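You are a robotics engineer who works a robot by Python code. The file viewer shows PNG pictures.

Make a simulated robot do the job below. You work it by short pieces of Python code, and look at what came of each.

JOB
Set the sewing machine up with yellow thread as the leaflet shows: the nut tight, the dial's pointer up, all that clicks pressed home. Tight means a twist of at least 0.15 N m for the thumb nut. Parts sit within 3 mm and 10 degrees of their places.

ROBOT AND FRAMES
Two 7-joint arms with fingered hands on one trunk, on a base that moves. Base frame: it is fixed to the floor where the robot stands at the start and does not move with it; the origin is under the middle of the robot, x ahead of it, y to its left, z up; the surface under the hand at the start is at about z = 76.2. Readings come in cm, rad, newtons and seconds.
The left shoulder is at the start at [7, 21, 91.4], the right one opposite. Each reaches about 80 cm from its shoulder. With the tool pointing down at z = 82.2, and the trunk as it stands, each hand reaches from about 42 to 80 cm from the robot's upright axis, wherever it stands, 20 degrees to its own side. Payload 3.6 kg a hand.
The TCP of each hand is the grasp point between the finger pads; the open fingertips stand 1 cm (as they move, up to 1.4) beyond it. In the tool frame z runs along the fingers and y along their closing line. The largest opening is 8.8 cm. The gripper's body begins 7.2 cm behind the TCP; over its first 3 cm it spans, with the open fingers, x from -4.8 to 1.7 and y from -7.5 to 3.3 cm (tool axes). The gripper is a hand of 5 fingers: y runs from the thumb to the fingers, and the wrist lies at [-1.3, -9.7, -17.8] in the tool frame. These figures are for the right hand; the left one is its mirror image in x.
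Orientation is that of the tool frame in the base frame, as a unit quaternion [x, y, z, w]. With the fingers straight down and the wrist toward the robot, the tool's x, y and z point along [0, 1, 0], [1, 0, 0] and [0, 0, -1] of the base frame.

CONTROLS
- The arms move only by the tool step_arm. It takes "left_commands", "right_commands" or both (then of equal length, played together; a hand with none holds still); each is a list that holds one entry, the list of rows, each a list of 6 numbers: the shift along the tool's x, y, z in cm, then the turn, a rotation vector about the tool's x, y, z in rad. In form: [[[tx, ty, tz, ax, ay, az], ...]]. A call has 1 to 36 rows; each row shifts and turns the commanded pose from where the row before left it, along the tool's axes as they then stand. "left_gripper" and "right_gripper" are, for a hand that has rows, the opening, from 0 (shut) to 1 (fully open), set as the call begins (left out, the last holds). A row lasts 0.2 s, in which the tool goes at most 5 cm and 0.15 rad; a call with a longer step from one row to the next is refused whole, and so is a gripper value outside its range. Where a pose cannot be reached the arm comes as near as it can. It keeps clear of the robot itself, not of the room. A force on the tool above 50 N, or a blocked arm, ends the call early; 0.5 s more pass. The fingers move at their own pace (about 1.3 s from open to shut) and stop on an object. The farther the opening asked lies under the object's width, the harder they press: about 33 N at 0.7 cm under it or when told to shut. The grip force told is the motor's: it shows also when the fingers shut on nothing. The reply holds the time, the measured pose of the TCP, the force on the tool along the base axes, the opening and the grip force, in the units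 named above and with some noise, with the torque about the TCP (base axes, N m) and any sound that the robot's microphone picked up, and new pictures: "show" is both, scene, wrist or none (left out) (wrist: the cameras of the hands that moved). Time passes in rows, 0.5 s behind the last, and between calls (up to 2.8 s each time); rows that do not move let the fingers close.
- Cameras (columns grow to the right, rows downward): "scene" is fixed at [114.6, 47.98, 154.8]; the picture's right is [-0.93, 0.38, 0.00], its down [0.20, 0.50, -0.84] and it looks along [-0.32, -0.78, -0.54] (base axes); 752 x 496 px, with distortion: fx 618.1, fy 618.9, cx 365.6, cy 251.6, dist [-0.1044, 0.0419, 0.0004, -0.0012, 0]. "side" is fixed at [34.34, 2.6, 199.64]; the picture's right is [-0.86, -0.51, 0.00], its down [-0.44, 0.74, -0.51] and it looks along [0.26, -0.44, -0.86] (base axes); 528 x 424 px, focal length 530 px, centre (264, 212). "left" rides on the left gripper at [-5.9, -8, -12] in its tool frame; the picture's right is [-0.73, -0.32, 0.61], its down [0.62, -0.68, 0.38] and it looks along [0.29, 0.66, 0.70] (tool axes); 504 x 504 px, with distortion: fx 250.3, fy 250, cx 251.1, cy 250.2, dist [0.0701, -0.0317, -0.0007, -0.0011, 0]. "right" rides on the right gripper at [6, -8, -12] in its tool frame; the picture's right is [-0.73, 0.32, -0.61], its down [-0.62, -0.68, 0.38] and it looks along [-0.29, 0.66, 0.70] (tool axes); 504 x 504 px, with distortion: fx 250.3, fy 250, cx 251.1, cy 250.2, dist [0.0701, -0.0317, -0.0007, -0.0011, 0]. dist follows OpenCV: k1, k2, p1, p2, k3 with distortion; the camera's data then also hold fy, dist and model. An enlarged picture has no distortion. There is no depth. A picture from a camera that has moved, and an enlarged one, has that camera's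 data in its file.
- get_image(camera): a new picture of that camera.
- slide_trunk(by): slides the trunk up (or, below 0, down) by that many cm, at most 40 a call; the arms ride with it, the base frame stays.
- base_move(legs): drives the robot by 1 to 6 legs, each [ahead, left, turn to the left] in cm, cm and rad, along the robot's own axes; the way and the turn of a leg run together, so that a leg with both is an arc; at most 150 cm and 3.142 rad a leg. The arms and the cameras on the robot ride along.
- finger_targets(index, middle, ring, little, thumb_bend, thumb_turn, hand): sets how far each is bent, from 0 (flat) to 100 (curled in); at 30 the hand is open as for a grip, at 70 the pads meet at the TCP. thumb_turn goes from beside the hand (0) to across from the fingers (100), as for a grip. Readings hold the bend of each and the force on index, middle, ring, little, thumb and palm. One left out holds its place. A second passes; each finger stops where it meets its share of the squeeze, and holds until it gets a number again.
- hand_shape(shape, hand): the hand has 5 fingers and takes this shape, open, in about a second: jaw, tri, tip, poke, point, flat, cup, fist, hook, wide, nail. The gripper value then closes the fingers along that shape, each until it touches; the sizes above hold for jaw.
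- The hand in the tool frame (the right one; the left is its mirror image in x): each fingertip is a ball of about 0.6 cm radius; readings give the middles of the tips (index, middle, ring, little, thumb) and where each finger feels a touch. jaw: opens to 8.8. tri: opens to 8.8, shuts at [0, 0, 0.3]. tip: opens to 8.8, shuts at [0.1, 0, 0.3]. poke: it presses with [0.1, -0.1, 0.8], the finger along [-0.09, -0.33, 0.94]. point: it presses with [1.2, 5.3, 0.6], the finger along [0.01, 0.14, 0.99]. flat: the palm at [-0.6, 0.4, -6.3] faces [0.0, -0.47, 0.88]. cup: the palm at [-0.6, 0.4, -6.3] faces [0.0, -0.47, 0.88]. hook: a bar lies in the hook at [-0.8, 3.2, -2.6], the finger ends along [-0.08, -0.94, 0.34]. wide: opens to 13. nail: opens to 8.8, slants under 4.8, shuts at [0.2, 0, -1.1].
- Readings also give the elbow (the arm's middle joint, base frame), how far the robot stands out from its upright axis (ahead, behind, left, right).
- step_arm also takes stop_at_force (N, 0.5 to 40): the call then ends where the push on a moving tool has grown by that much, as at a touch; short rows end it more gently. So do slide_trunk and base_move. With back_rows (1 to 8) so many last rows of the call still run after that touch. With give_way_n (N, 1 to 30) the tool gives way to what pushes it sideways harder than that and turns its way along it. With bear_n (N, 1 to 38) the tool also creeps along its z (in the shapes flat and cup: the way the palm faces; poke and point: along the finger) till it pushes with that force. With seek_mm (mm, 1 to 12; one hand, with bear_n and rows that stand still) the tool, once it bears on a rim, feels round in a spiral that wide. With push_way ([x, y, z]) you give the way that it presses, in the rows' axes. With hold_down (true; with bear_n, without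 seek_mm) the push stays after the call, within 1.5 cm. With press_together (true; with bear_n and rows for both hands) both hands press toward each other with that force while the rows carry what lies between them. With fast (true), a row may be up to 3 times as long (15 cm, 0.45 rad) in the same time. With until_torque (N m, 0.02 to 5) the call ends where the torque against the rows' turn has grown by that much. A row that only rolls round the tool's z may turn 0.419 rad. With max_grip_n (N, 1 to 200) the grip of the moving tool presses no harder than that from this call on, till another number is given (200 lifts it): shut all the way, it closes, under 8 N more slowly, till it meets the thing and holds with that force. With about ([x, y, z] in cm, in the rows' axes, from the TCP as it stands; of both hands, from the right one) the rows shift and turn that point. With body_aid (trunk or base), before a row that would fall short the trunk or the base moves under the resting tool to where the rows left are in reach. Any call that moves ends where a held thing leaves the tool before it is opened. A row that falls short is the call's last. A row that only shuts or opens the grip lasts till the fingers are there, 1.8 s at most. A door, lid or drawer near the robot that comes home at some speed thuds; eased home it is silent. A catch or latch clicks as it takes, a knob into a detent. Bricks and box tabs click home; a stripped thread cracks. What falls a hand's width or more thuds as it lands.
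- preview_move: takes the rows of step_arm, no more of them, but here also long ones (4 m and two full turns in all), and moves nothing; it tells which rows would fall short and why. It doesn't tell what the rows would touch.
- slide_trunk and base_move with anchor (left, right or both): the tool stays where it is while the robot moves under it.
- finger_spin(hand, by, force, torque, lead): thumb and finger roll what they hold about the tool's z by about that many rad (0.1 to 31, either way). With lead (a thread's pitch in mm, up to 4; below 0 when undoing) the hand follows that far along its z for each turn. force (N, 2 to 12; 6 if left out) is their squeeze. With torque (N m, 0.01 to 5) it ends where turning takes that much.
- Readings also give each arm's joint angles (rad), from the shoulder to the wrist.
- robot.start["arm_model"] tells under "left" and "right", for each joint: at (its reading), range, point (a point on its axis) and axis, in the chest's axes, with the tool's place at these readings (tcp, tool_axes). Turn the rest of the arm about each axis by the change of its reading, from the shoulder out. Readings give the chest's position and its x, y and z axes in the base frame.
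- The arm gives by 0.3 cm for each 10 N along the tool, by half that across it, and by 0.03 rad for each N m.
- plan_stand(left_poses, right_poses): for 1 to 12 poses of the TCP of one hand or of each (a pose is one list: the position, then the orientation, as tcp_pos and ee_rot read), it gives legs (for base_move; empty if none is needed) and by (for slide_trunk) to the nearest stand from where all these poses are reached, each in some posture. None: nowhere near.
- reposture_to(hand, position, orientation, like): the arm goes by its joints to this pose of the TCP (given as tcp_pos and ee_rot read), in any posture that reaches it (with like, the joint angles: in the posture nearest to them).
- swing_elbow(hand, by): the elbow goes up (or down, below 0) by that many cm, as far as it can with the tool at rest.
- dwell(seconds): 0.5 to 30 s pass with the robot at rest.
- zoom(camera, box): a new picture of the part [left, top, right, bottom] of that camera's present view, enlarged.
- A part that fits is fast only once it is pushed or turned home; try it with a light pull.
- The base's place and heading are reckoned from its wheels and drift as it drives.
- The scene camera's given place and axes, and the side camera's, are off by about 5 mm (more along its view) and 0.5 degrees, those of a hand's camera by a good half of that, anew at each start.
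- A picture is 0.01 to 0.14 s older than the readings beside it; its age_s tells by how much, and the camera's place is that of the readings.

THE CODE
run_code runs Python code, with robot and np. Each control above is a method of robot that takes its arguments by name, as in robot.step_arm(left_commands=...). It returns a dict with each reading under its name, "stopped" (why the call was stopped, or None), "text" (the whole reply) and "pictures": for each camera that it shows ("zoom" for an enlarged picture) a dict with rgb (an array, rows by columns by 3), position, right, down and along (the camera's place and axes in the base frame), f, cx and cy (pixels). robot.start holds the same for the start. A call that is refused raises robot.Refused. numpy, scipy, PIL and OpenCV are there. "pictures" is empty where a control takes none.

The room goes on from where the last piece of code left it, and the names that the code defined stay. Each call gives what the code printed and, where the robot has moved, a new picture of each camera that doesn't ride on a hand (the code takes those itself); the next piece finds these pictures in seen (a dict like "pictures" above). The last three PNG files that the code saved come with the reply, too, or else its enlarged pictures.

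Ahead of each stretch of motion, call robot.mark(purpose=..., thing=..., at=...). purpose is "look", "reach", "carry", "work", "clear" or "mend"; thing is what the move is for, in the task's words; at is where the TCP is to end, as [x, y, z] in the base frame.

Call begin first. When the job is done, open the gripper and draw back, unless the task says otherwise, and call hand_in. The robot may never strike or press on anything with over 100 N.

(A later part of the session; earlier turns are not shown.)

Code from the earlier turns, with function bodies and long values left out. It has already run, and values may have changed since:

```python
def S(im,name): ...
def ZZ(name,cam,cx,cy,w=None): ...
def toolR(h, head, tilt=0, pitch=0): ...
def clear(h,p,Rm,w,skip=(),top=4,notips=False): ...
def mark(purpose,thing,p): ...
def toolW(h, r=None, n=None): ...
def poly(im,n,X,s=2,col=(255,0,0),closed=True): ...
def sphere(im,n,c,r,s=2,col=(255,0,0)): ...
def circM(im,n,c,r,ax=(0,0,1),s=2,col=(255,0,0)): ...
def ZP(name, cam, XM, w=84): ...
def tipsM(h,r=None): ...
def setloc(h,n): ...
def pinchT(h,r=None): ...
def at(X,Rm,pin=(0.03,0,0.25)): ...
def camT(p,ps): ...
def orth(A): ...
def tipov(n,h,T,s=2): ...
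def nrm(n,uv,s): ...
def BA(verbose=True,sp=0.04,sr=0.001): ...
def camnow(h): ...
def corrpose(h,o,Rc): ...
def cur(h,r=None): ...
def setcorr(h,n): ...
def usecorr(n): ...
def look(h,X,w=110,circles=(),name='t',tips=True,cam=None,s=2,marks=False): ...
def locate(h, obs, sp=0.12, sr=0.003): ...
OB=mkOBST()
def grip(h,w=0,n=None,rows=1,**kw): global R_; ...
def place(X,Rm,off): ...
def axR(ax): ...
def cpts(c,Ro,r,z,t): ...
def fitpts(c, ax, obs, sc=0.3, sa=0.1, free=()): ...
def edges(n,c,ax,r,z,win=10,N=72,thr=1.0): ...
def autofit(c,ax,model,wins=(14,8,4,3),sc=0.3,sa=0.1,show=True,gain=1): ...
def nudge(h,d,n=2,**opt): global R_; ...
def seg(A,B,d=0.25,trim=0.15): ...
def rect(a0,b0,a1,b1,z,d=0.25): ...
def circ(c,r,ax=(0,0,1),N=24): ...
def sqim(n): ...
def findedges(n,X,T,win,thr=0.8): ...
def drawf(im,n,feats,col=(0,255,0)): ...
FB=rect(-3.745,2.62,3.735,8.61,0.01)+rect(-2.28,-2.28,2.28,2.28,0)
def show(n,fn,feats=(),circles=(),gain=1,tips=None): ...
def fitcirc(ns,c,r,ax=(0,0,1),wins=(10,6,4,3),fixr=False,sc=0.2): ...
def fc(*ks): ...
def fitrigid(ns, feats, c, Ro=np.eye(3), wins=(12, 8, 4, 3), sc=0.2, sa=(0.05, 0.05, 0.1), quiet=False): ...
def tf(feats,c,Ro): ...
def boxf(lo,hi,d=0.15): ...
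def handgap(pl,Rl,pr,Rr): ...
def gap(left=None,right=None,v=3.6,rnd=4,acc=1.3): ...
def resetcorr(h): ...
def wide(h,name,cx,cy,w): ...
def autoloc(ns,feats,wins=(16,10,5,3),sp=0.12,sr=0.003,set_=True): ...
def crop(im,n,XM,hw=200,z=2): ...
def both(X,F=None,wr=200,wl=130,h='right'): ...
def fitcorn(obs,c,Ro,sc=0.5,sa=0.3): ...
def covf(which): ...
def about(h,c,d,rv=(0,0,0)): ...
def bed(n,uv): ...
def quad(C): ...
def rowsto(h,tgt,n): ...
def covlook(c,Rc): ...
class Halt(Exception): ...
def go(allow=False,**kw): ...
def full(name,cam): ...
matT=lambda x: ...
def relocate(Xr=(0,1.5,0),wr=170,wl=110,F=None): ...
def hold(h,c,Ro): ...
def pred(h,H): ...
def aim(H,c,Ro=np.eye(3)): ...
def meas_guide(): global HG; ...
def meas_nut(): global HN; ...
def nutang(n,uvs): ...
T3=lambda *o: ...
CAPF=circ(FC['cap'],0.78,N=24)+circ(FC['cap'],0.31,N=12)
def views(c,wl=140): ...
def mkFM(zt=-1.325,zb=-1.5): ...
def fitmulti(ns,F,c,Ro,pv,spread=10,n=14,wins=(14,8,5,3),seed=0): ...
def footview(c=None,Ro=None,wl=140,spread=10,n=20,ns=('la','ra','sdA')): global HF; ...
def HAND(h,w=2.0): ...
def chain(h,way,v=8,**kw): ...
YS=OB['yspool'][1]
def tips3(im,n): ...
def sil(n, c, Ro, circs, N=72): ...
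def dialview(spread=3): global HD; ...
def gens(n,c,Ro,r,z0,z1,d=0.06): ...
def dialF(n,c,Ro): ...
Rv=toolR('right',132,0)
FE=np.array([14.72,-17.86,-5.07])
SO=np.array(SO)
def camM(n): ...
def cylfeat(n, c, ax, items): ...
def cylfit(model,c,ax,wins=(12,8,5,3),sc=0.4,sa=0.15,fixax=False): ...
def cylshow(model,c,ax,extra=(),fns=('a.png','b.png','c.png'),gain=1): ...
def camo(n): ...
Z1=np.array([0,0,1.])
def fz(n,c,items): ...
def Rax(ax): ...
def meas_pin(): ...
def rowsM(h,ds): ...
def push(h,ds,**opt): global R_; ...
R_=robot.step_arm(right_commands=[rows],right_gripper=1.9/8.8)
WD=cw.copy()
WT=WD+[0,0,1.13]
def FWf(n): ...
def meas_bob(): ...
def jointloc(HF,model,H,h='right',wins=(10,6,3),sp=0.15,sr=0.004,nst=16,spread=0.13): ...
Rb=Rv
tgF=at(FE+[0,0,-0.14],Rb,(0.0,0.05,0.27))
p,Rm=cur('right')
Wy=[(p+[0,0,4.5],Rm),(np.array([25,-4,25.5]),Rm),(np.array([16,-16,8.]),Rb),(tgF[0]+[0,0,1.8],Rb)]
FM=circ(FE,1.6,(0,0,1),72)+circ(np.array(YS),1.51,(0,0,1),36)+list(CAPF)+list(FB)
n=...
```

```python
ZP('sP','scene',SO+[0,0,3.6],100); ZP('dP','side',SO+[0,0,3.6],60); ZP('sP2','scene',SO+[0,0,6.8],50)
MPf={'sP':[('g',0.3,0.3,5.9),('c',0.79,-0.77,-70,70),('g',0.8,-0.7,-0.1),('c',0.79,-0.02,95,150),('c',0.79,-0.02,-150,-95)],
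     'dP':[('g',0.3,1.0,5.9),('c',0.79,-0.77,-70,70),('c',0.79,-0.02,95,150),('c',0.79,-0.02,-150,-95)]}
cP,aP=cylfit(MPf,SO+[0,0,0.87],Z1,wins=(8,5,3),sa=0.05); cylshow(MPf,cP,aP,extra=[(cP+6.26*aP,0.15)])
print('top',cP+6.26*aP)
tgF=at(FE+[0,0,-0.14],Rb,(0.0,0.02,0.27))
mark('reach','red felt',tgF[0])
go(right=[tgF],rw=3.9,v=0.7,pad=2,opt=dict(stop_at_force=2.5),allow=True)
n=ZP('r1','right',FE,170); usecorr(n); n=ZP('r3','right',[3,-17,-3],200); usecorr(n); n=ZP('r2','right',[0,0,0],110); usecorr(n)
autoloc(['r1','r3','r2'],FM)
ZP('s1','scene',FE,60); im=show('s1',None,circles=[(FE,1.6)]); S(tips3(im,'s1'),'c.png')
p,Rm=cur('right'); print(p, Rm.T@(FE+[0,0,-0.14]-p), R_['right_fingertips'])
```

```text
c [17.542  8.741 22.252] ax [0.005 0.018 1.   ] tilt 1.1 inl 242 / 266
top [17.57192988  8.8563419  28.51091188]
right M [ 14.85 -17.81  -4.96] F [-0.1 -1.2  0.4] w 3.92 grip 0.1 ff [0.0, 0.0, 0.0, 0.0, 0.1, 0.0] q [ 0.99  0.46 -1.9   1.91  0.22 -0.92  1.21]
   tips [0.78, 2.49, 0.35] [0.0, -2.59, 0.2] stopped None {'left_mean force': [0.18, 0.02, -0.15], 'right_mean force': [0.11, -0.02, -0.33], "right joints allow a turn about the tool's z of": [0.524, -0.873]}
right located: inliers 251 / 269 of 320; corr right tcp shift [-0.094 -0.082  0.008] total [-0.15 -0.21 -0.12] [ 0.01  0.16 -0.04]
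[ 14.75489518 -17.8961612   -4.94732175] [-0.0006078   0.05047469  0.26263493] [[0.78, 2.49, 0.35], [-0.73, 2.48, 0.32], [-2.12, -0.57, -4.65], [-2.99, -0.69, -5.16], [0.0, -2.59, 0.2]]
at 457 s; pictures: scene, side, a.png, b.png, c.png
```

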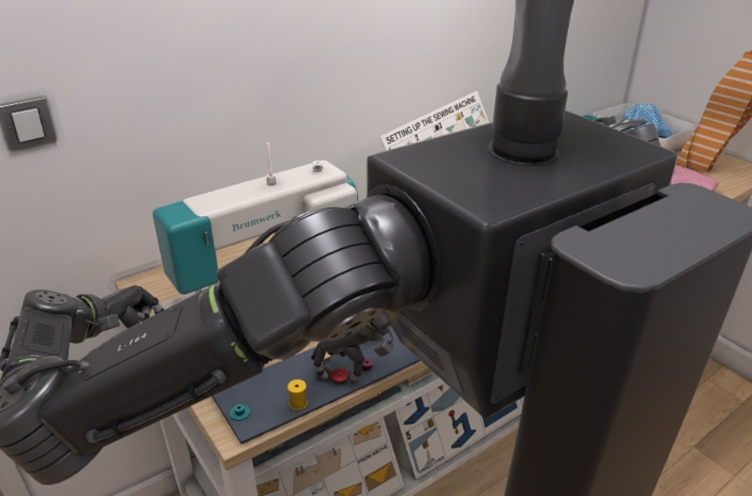

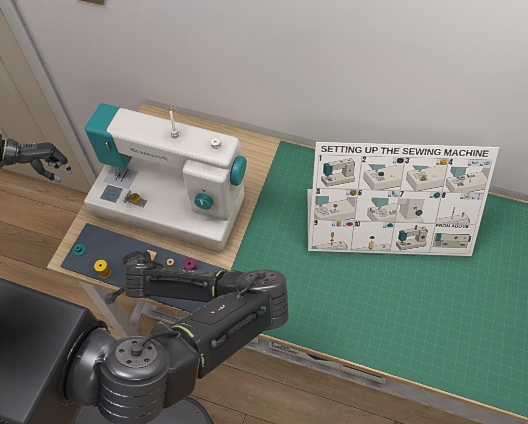

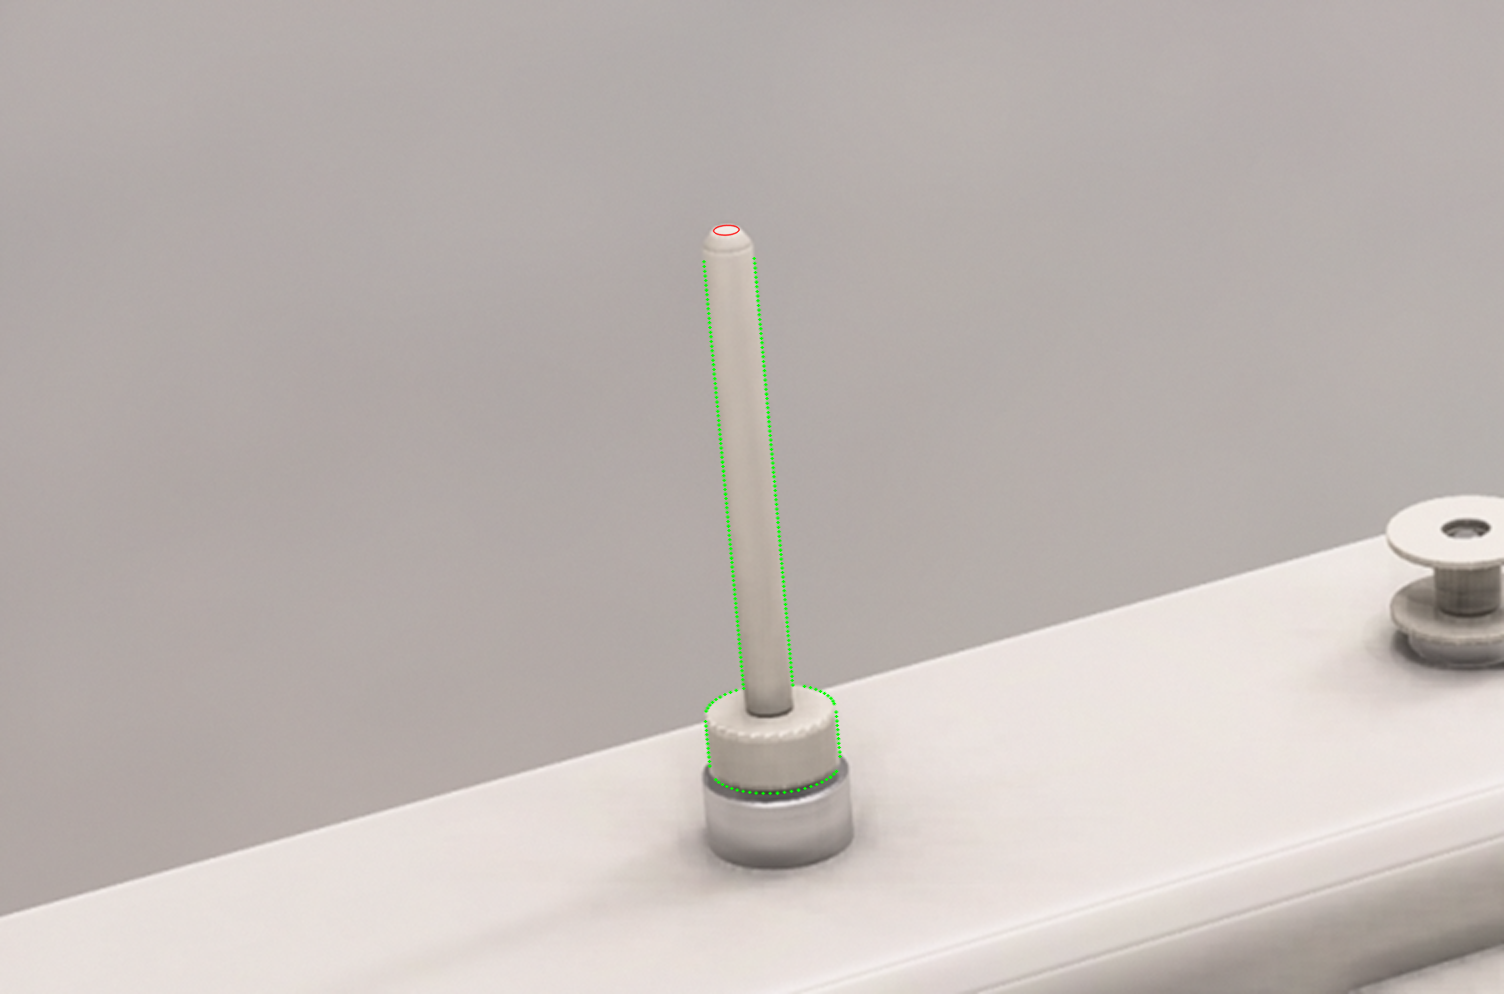

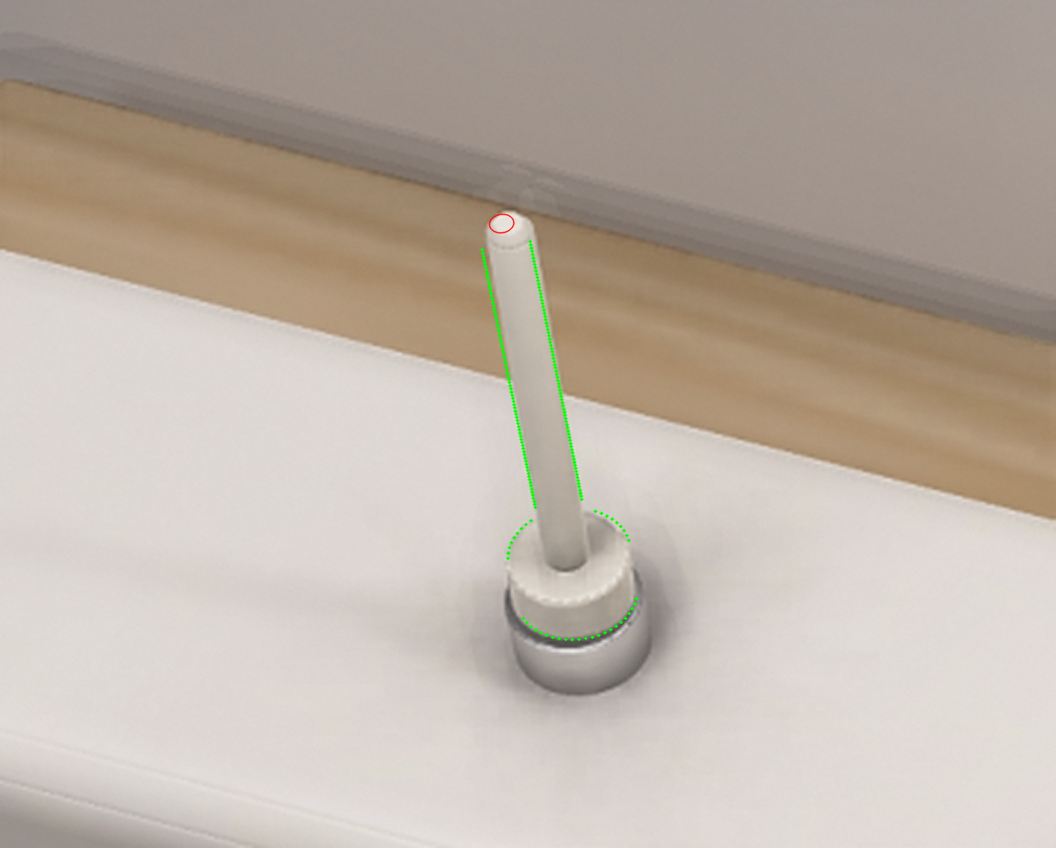

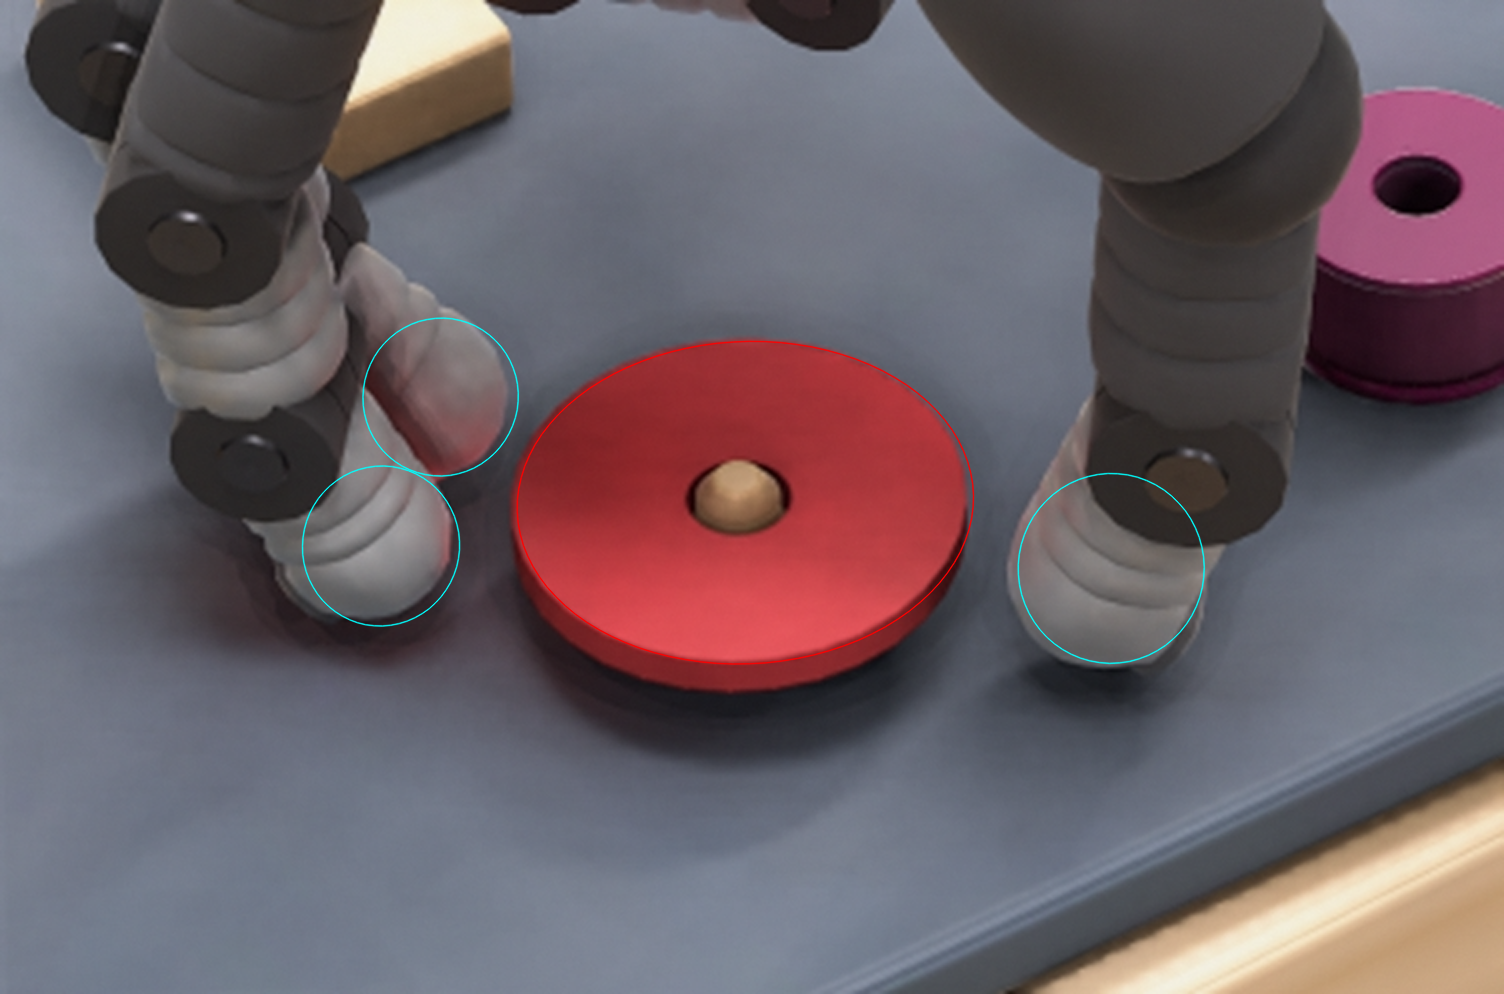

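```python
PT,e=T3(('sP',(726,230)),('dP',(509,221))); print('pin top',PT,e)
grip('right',0,n=6,rows=2)
ZP('s1','scene',FE,60); show('s1','a.png',circles=[(FE,1.6)])
p,Rm=cur('right')
mark('carry','red felt',SO+[0,0,1.3])
go(right=[(p+[0,0,1.2],Rm)],v=0.5,pad=0,opt=dict(stop_at_force=3),allow=True)
ZP('s2','scene',FE+[0,0,0.7],60); show('s2','b.png')
n=ZP('r1','right',FE+[0,0,1],170); usecorr(n); show('r1','c.png')
```

```text
pin top [17.624  8.96  28.458] [0. 0.]
right M [ 14.76 -17.9   -4.95] F [ 0.1 -0.6  0. ] w 2.67 grip 4.3 ff [1.8, 1.8, 0.0, 0.1, 3.4, 0.0] q [ 0.99  0.46 -1.9   1.91  0.22 -0.92  1.21]
   tips [0.8, 1.78, 0.37] [0.0, -1.98, 0.15] stopped None {'left_mean force': [0.32, 0.06, 0.07], 'right_mean force': [0.17, 0.01, -0.01], 'right_touch': [[0.55, 1.46, 0.33], [-0.62, 1.35, 0.27], None, None, [-0.11, -1.49, 0.2]], "right joints allow a turn about the tool's z of": [0.524, -0.873]}
right M [ 14.62 -17.76  -3.8 ] F [-0.  -0.1  0.4] w 2.44 grip 5.5 ff [2.8, 2.7, 0.1, 0.1, 5.0, 0.0] q [ 1.01  0.47 -1.89  1.94  0.24 -0.95  1.2 ]
   tips [0.72, 1.66, 0.34] [-0.05, -1.91, 0.29] stopped None {'right_touch': [[0.61, 1.51, 0.34], [-0.57, 1.41, 0.28], None, None, [-0.13, -1.48, 0.29]], "right joints allow a turn about the tool's z of": [0.524, -0.873]}
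at 460 s; pictures: scene, side, a.png, b.png, c.png
```

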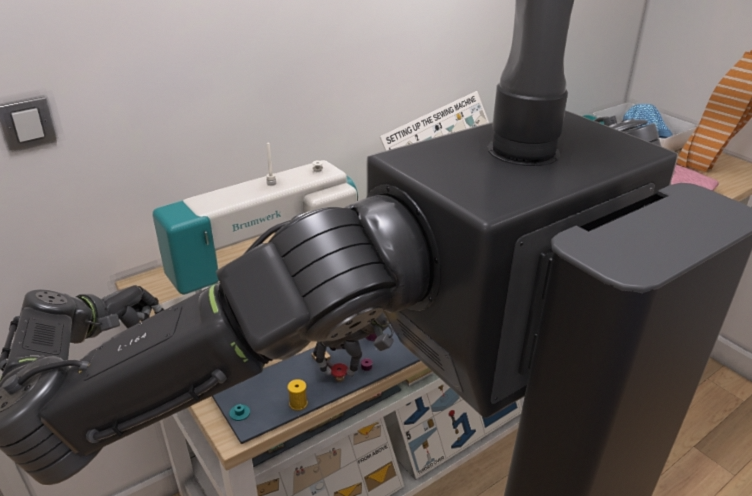

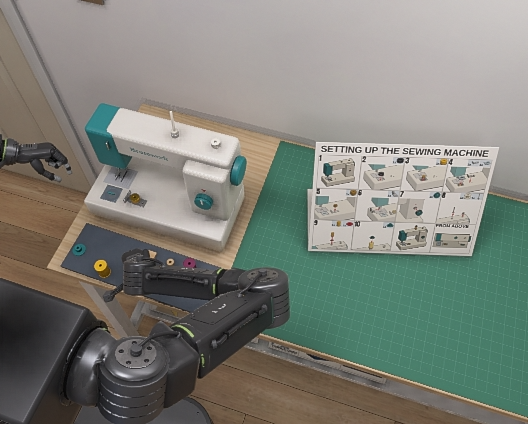

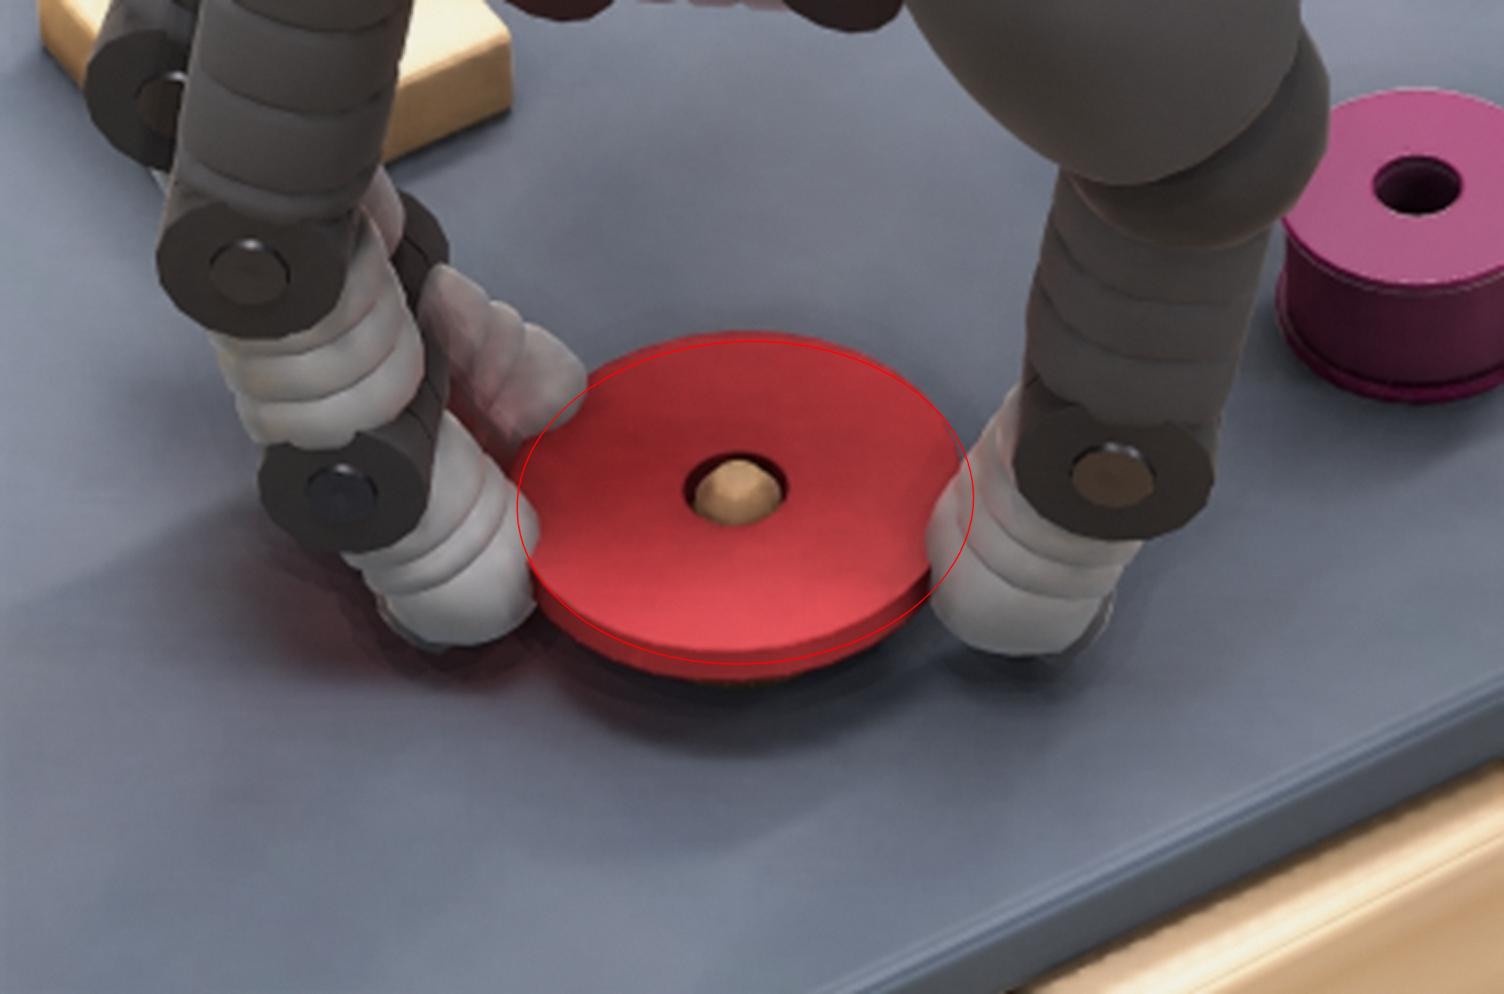

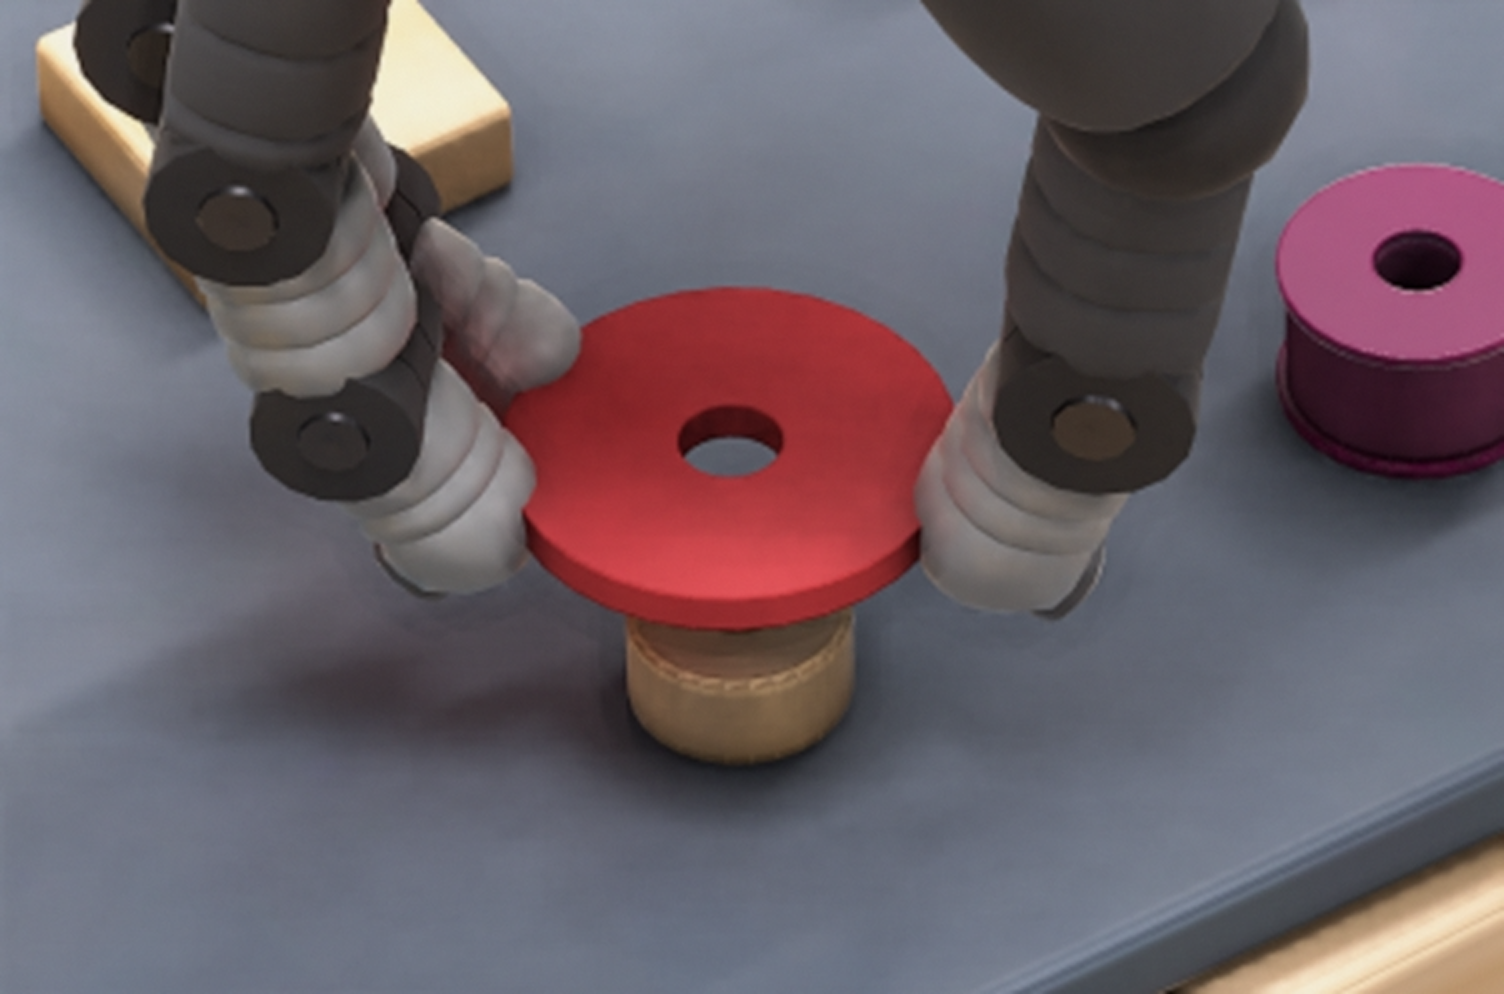

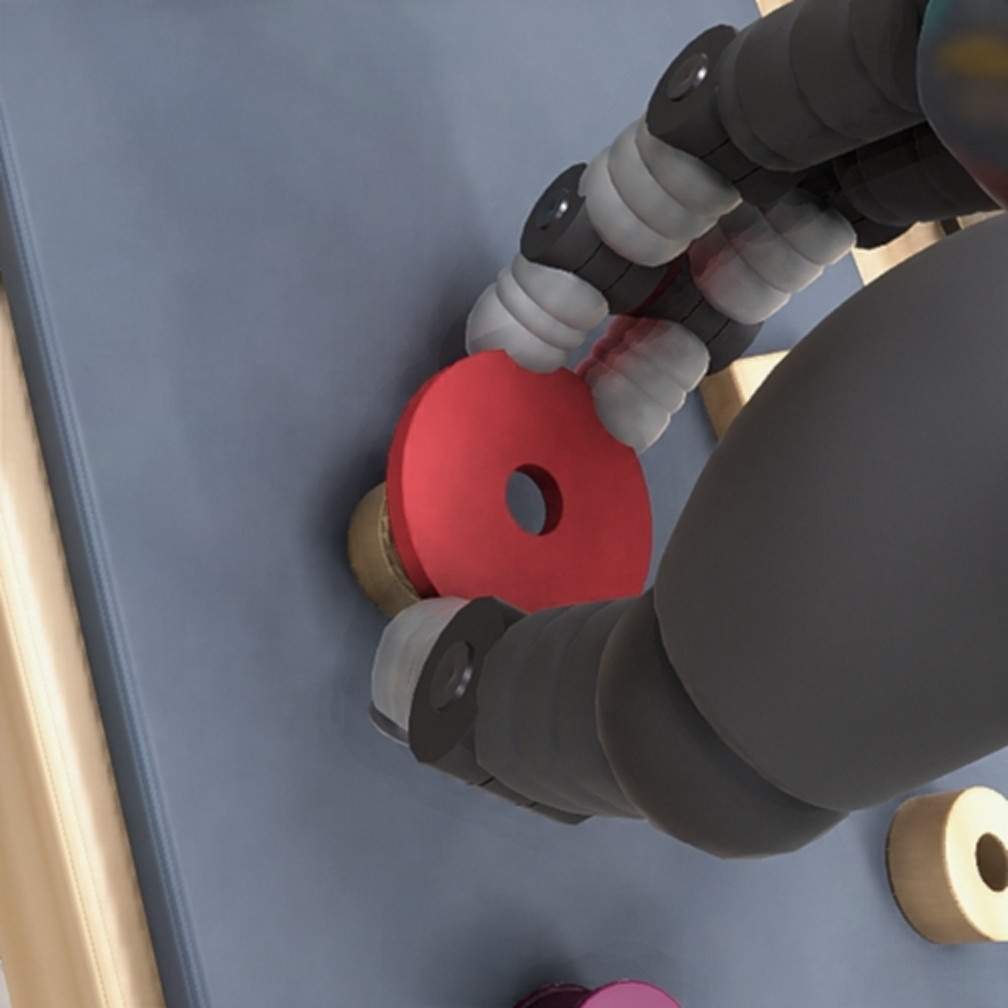

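```python
OB.pop('felt'); OB['feltstand']=('c',FE.copy(),0.8,-6.24,-4.8)
p,Rm=cur('right')
H=(np.array([0.0,0.02,0.07]),Rm.T)
R3=toolR('right',150,0)
tgT=at(PT+[0,0,1.1],R3,H[0])
Wy=[(p+[0,1,8],Rm),(np.array([17,-5,29.]),R3),(tgT[0]+[0,-1.5,2.2],R3),tgT]
go(right=Wy,rnd=4,v=3.6,acc=1.0,dry=True)
print(chain('right',Wy+[(tgT[0]+[0,0,-7],R3)]))
mark('carry','red felt',tgT[0])
go(right=Wy,rnd=4,v=3.6,acc=1.0,pad=1)
n=ZP('r1','right',PT+[0,0,-0.3],150); usecorr(n); show(n,'a.png',circles=[(PT,0.15),(cP,0.8)])
ZP('s2','scene',PT+[0,0,0.3],60); show('s2','b.png',circles=[(PT,0.15)])
ZP('d1','side',PT+[0,0,-1],60); show('d1','c.png',circles=[(PT,0.15)])
```

```text
right 18 rows [(0.51, 'feltstand', 'tdist', 0), (1.13, 'pin', 'idist', 101), (1.56, 'table', 'mdist', 0)]
every row is in reach
right fingertips at the last pose, as now bent (base frame): [[93.3, -53.3, 112.4], [92.9, -54.6, 112.4], [90.4, -55.3, 118.1], [90.0, -56.2, 118.5], [89.6, -52.9, 112.4]]
('every row is in reach\nright fingertips at the last pose, as now bent (base frame): [[93.3, -53.3, 105.3], [92.9, -54.6, 105.3], [90.4, -55.3, 111.0], [90.0, -56.2, 111.5], [89.6, -52.9, 105.3]]', 14)
right M [17.92  8.72 29.76] F [0.7 0.4 0.9] w 2.35 grip 5.7 ff [1.8, 3.5, 0.0, 0.0, 5.1, 0.0] q [ 1.66  0.3  -1.47  1.09  1.77 -1.1  -0.31]
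   tips [0.72, 1.66, 0.34] [0.13, -1.89, 0.24] stopped None {'right_touch': [[0.47, 1.26, 0.32], [-0.64, 1.48, 0.34], None, None, [-0.08, -1.43, 0.28]], "right joints allow a turn about the tool's z of": [1.92, -0.524]}
at 464 s; pictures: scene, side, a.png, b.png, c.png
```

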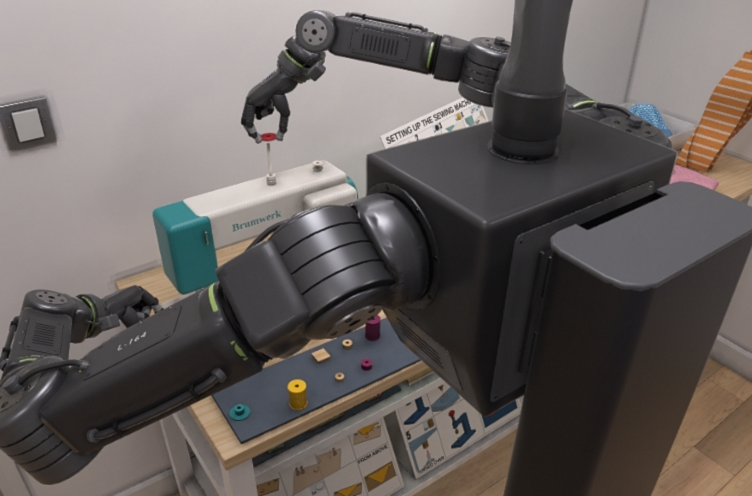

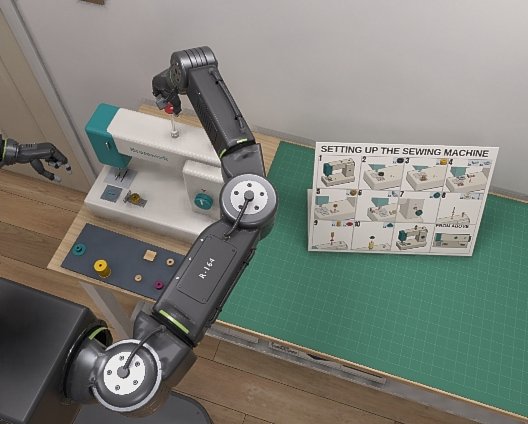

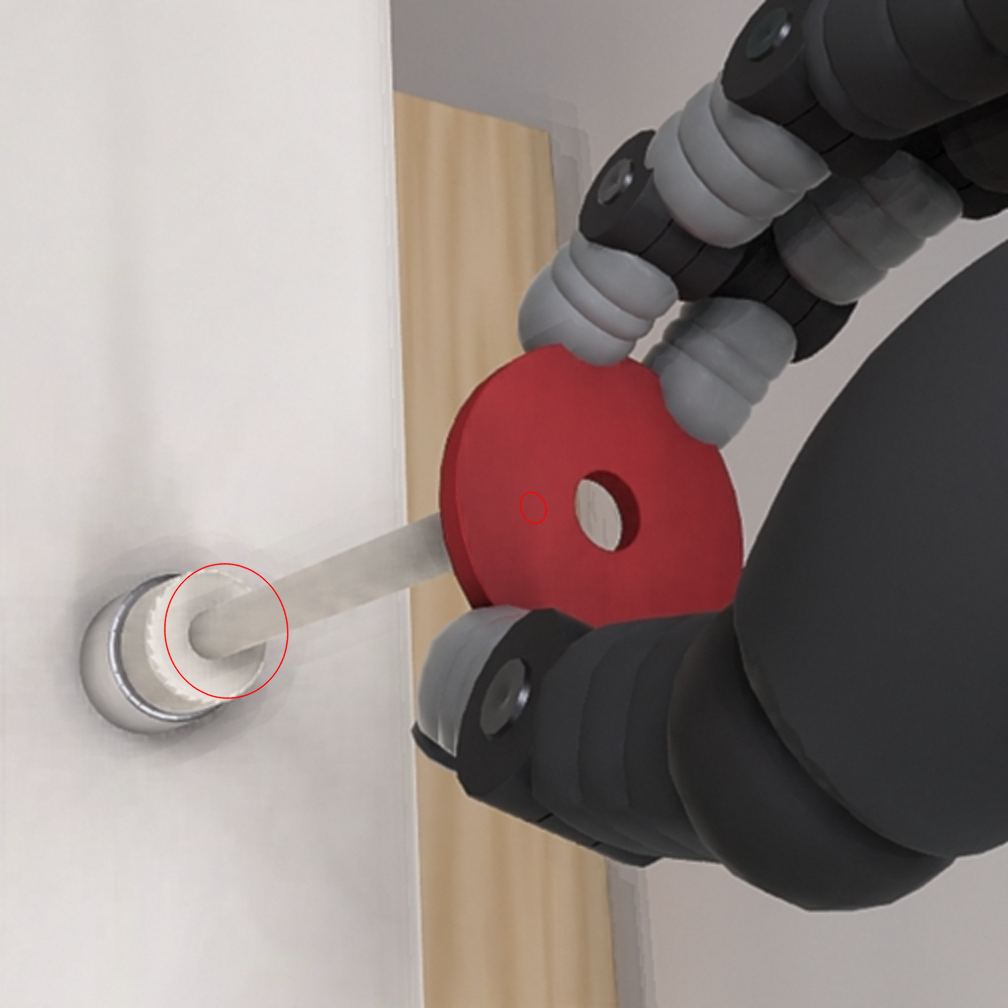

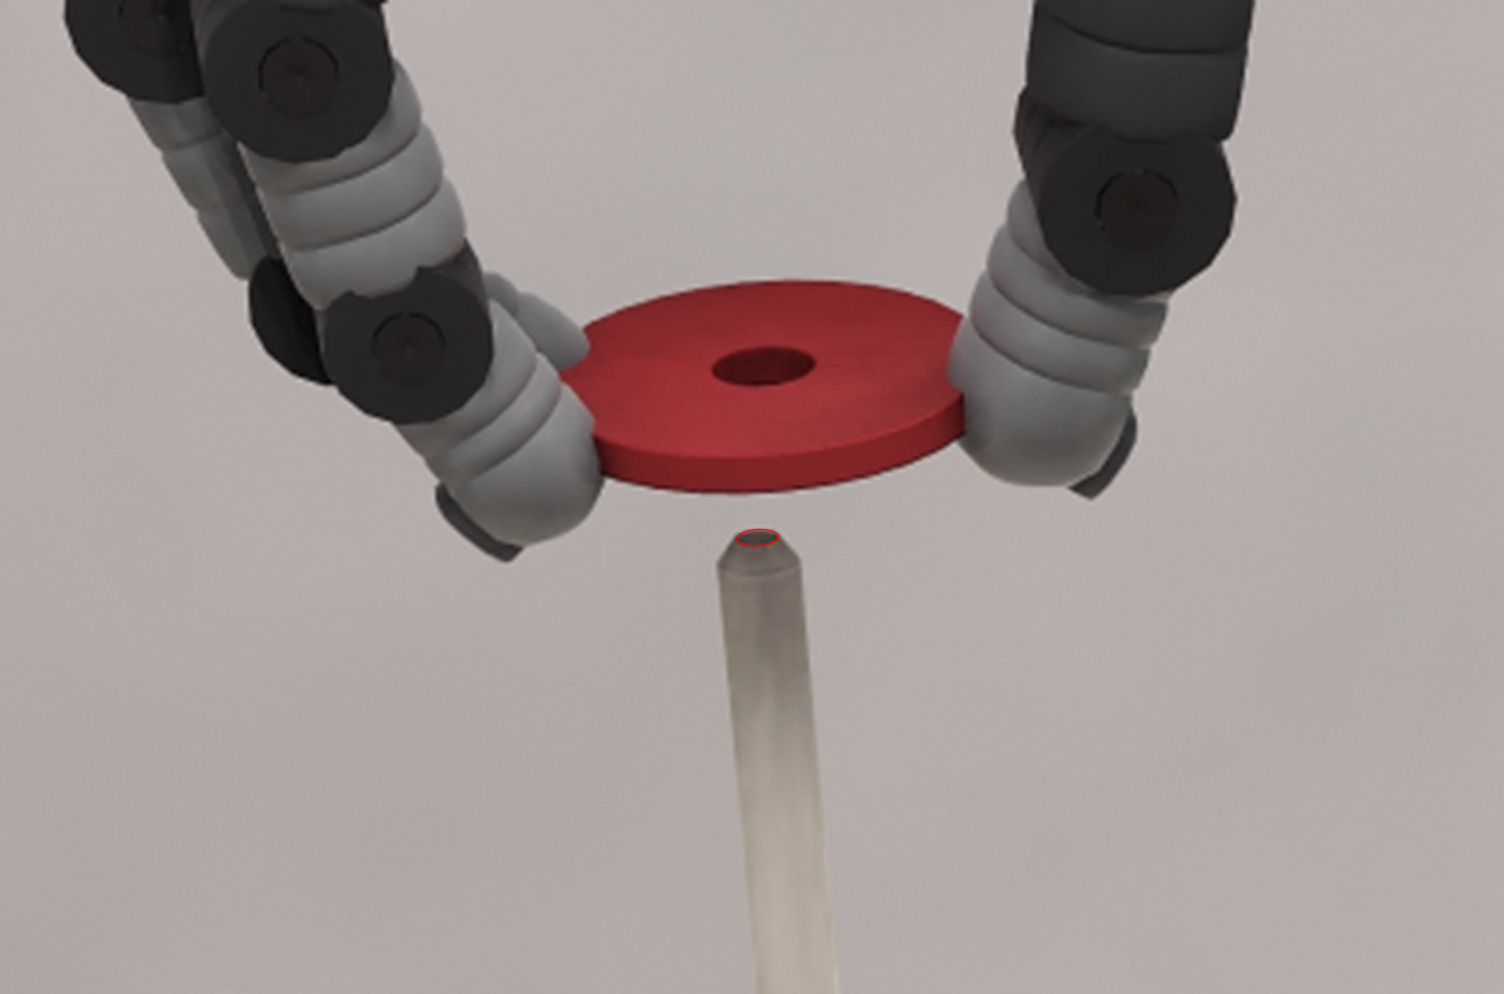

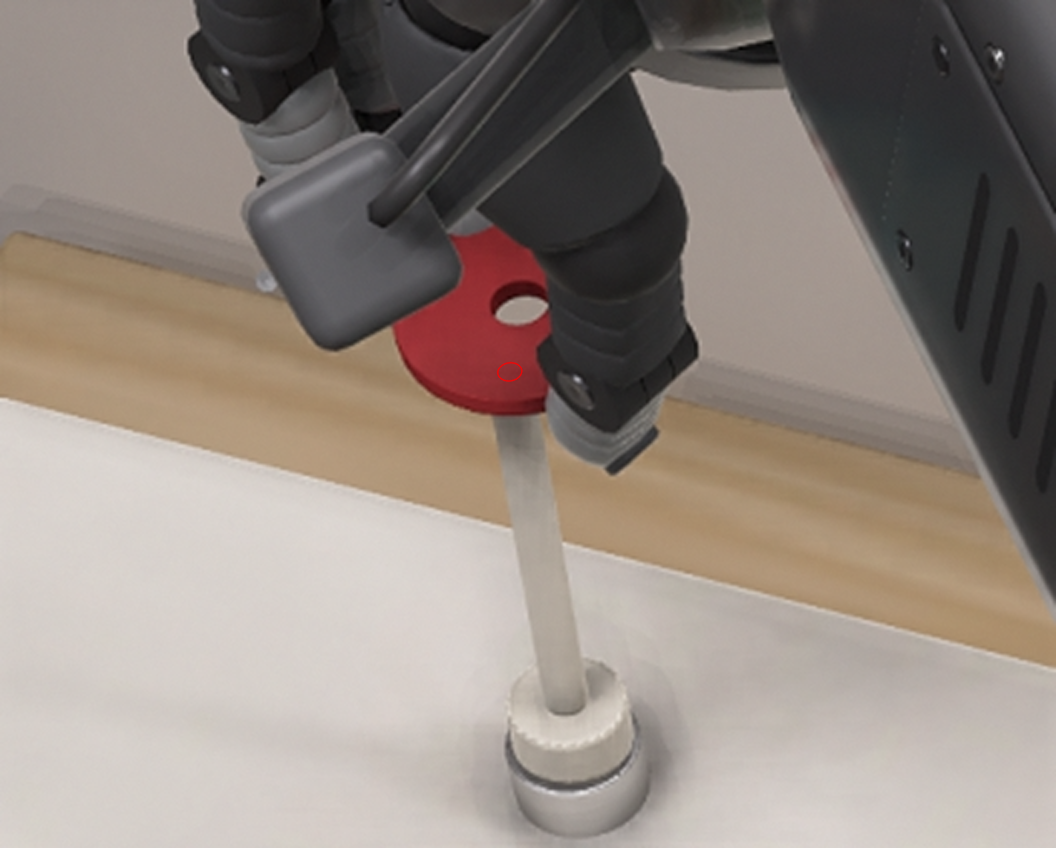

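```python
aP=(PT-cP)/np.linalg.norm(PT-cP)
cP,aP=cylfit(MPf,cP,aP,wins=(3,3),sa=0.01); print('top',cP+6.22*aP)
c0,e=T3(('s2',(763,366)),('d1',(520,303))); print(c0,e)
MF={'s2':[('c',1.6,0,130,230),('c',1.6,-0.28,-35,60),('c',1.6,0,-35,60),('c',0.36,0,-180,180)],
    'd1':[('c',1.6,-0.28,-65,15),('c',0.36,0,-180,100)]}
c,ax=cylfit(MF,c0,Z1,wins=(8,5,3))
cylshow(MF,c,ax); print('felt top - PT',(c-PT).round(3))
cylshow({'dP':MPf['dP']},cP,aP,fns=['c.png'])
```

```text
c [17.528  8.707 22.286] ax [0.014 0.038 0.999] tilt 2.3 inl 373 / 390
top [17.61310831  8.9445284  28.50061207]
[17.881  9.14  29.638] [0.01 0.01]
c [17.874  9.142 29.636] ax [-0.021 -0.003  1.   ] tilt 1.2 inl 152 / 163
felt top - PT [0.25  0.182 1.178]
at 464 s; pictures: a.png, b.png, c.png
```

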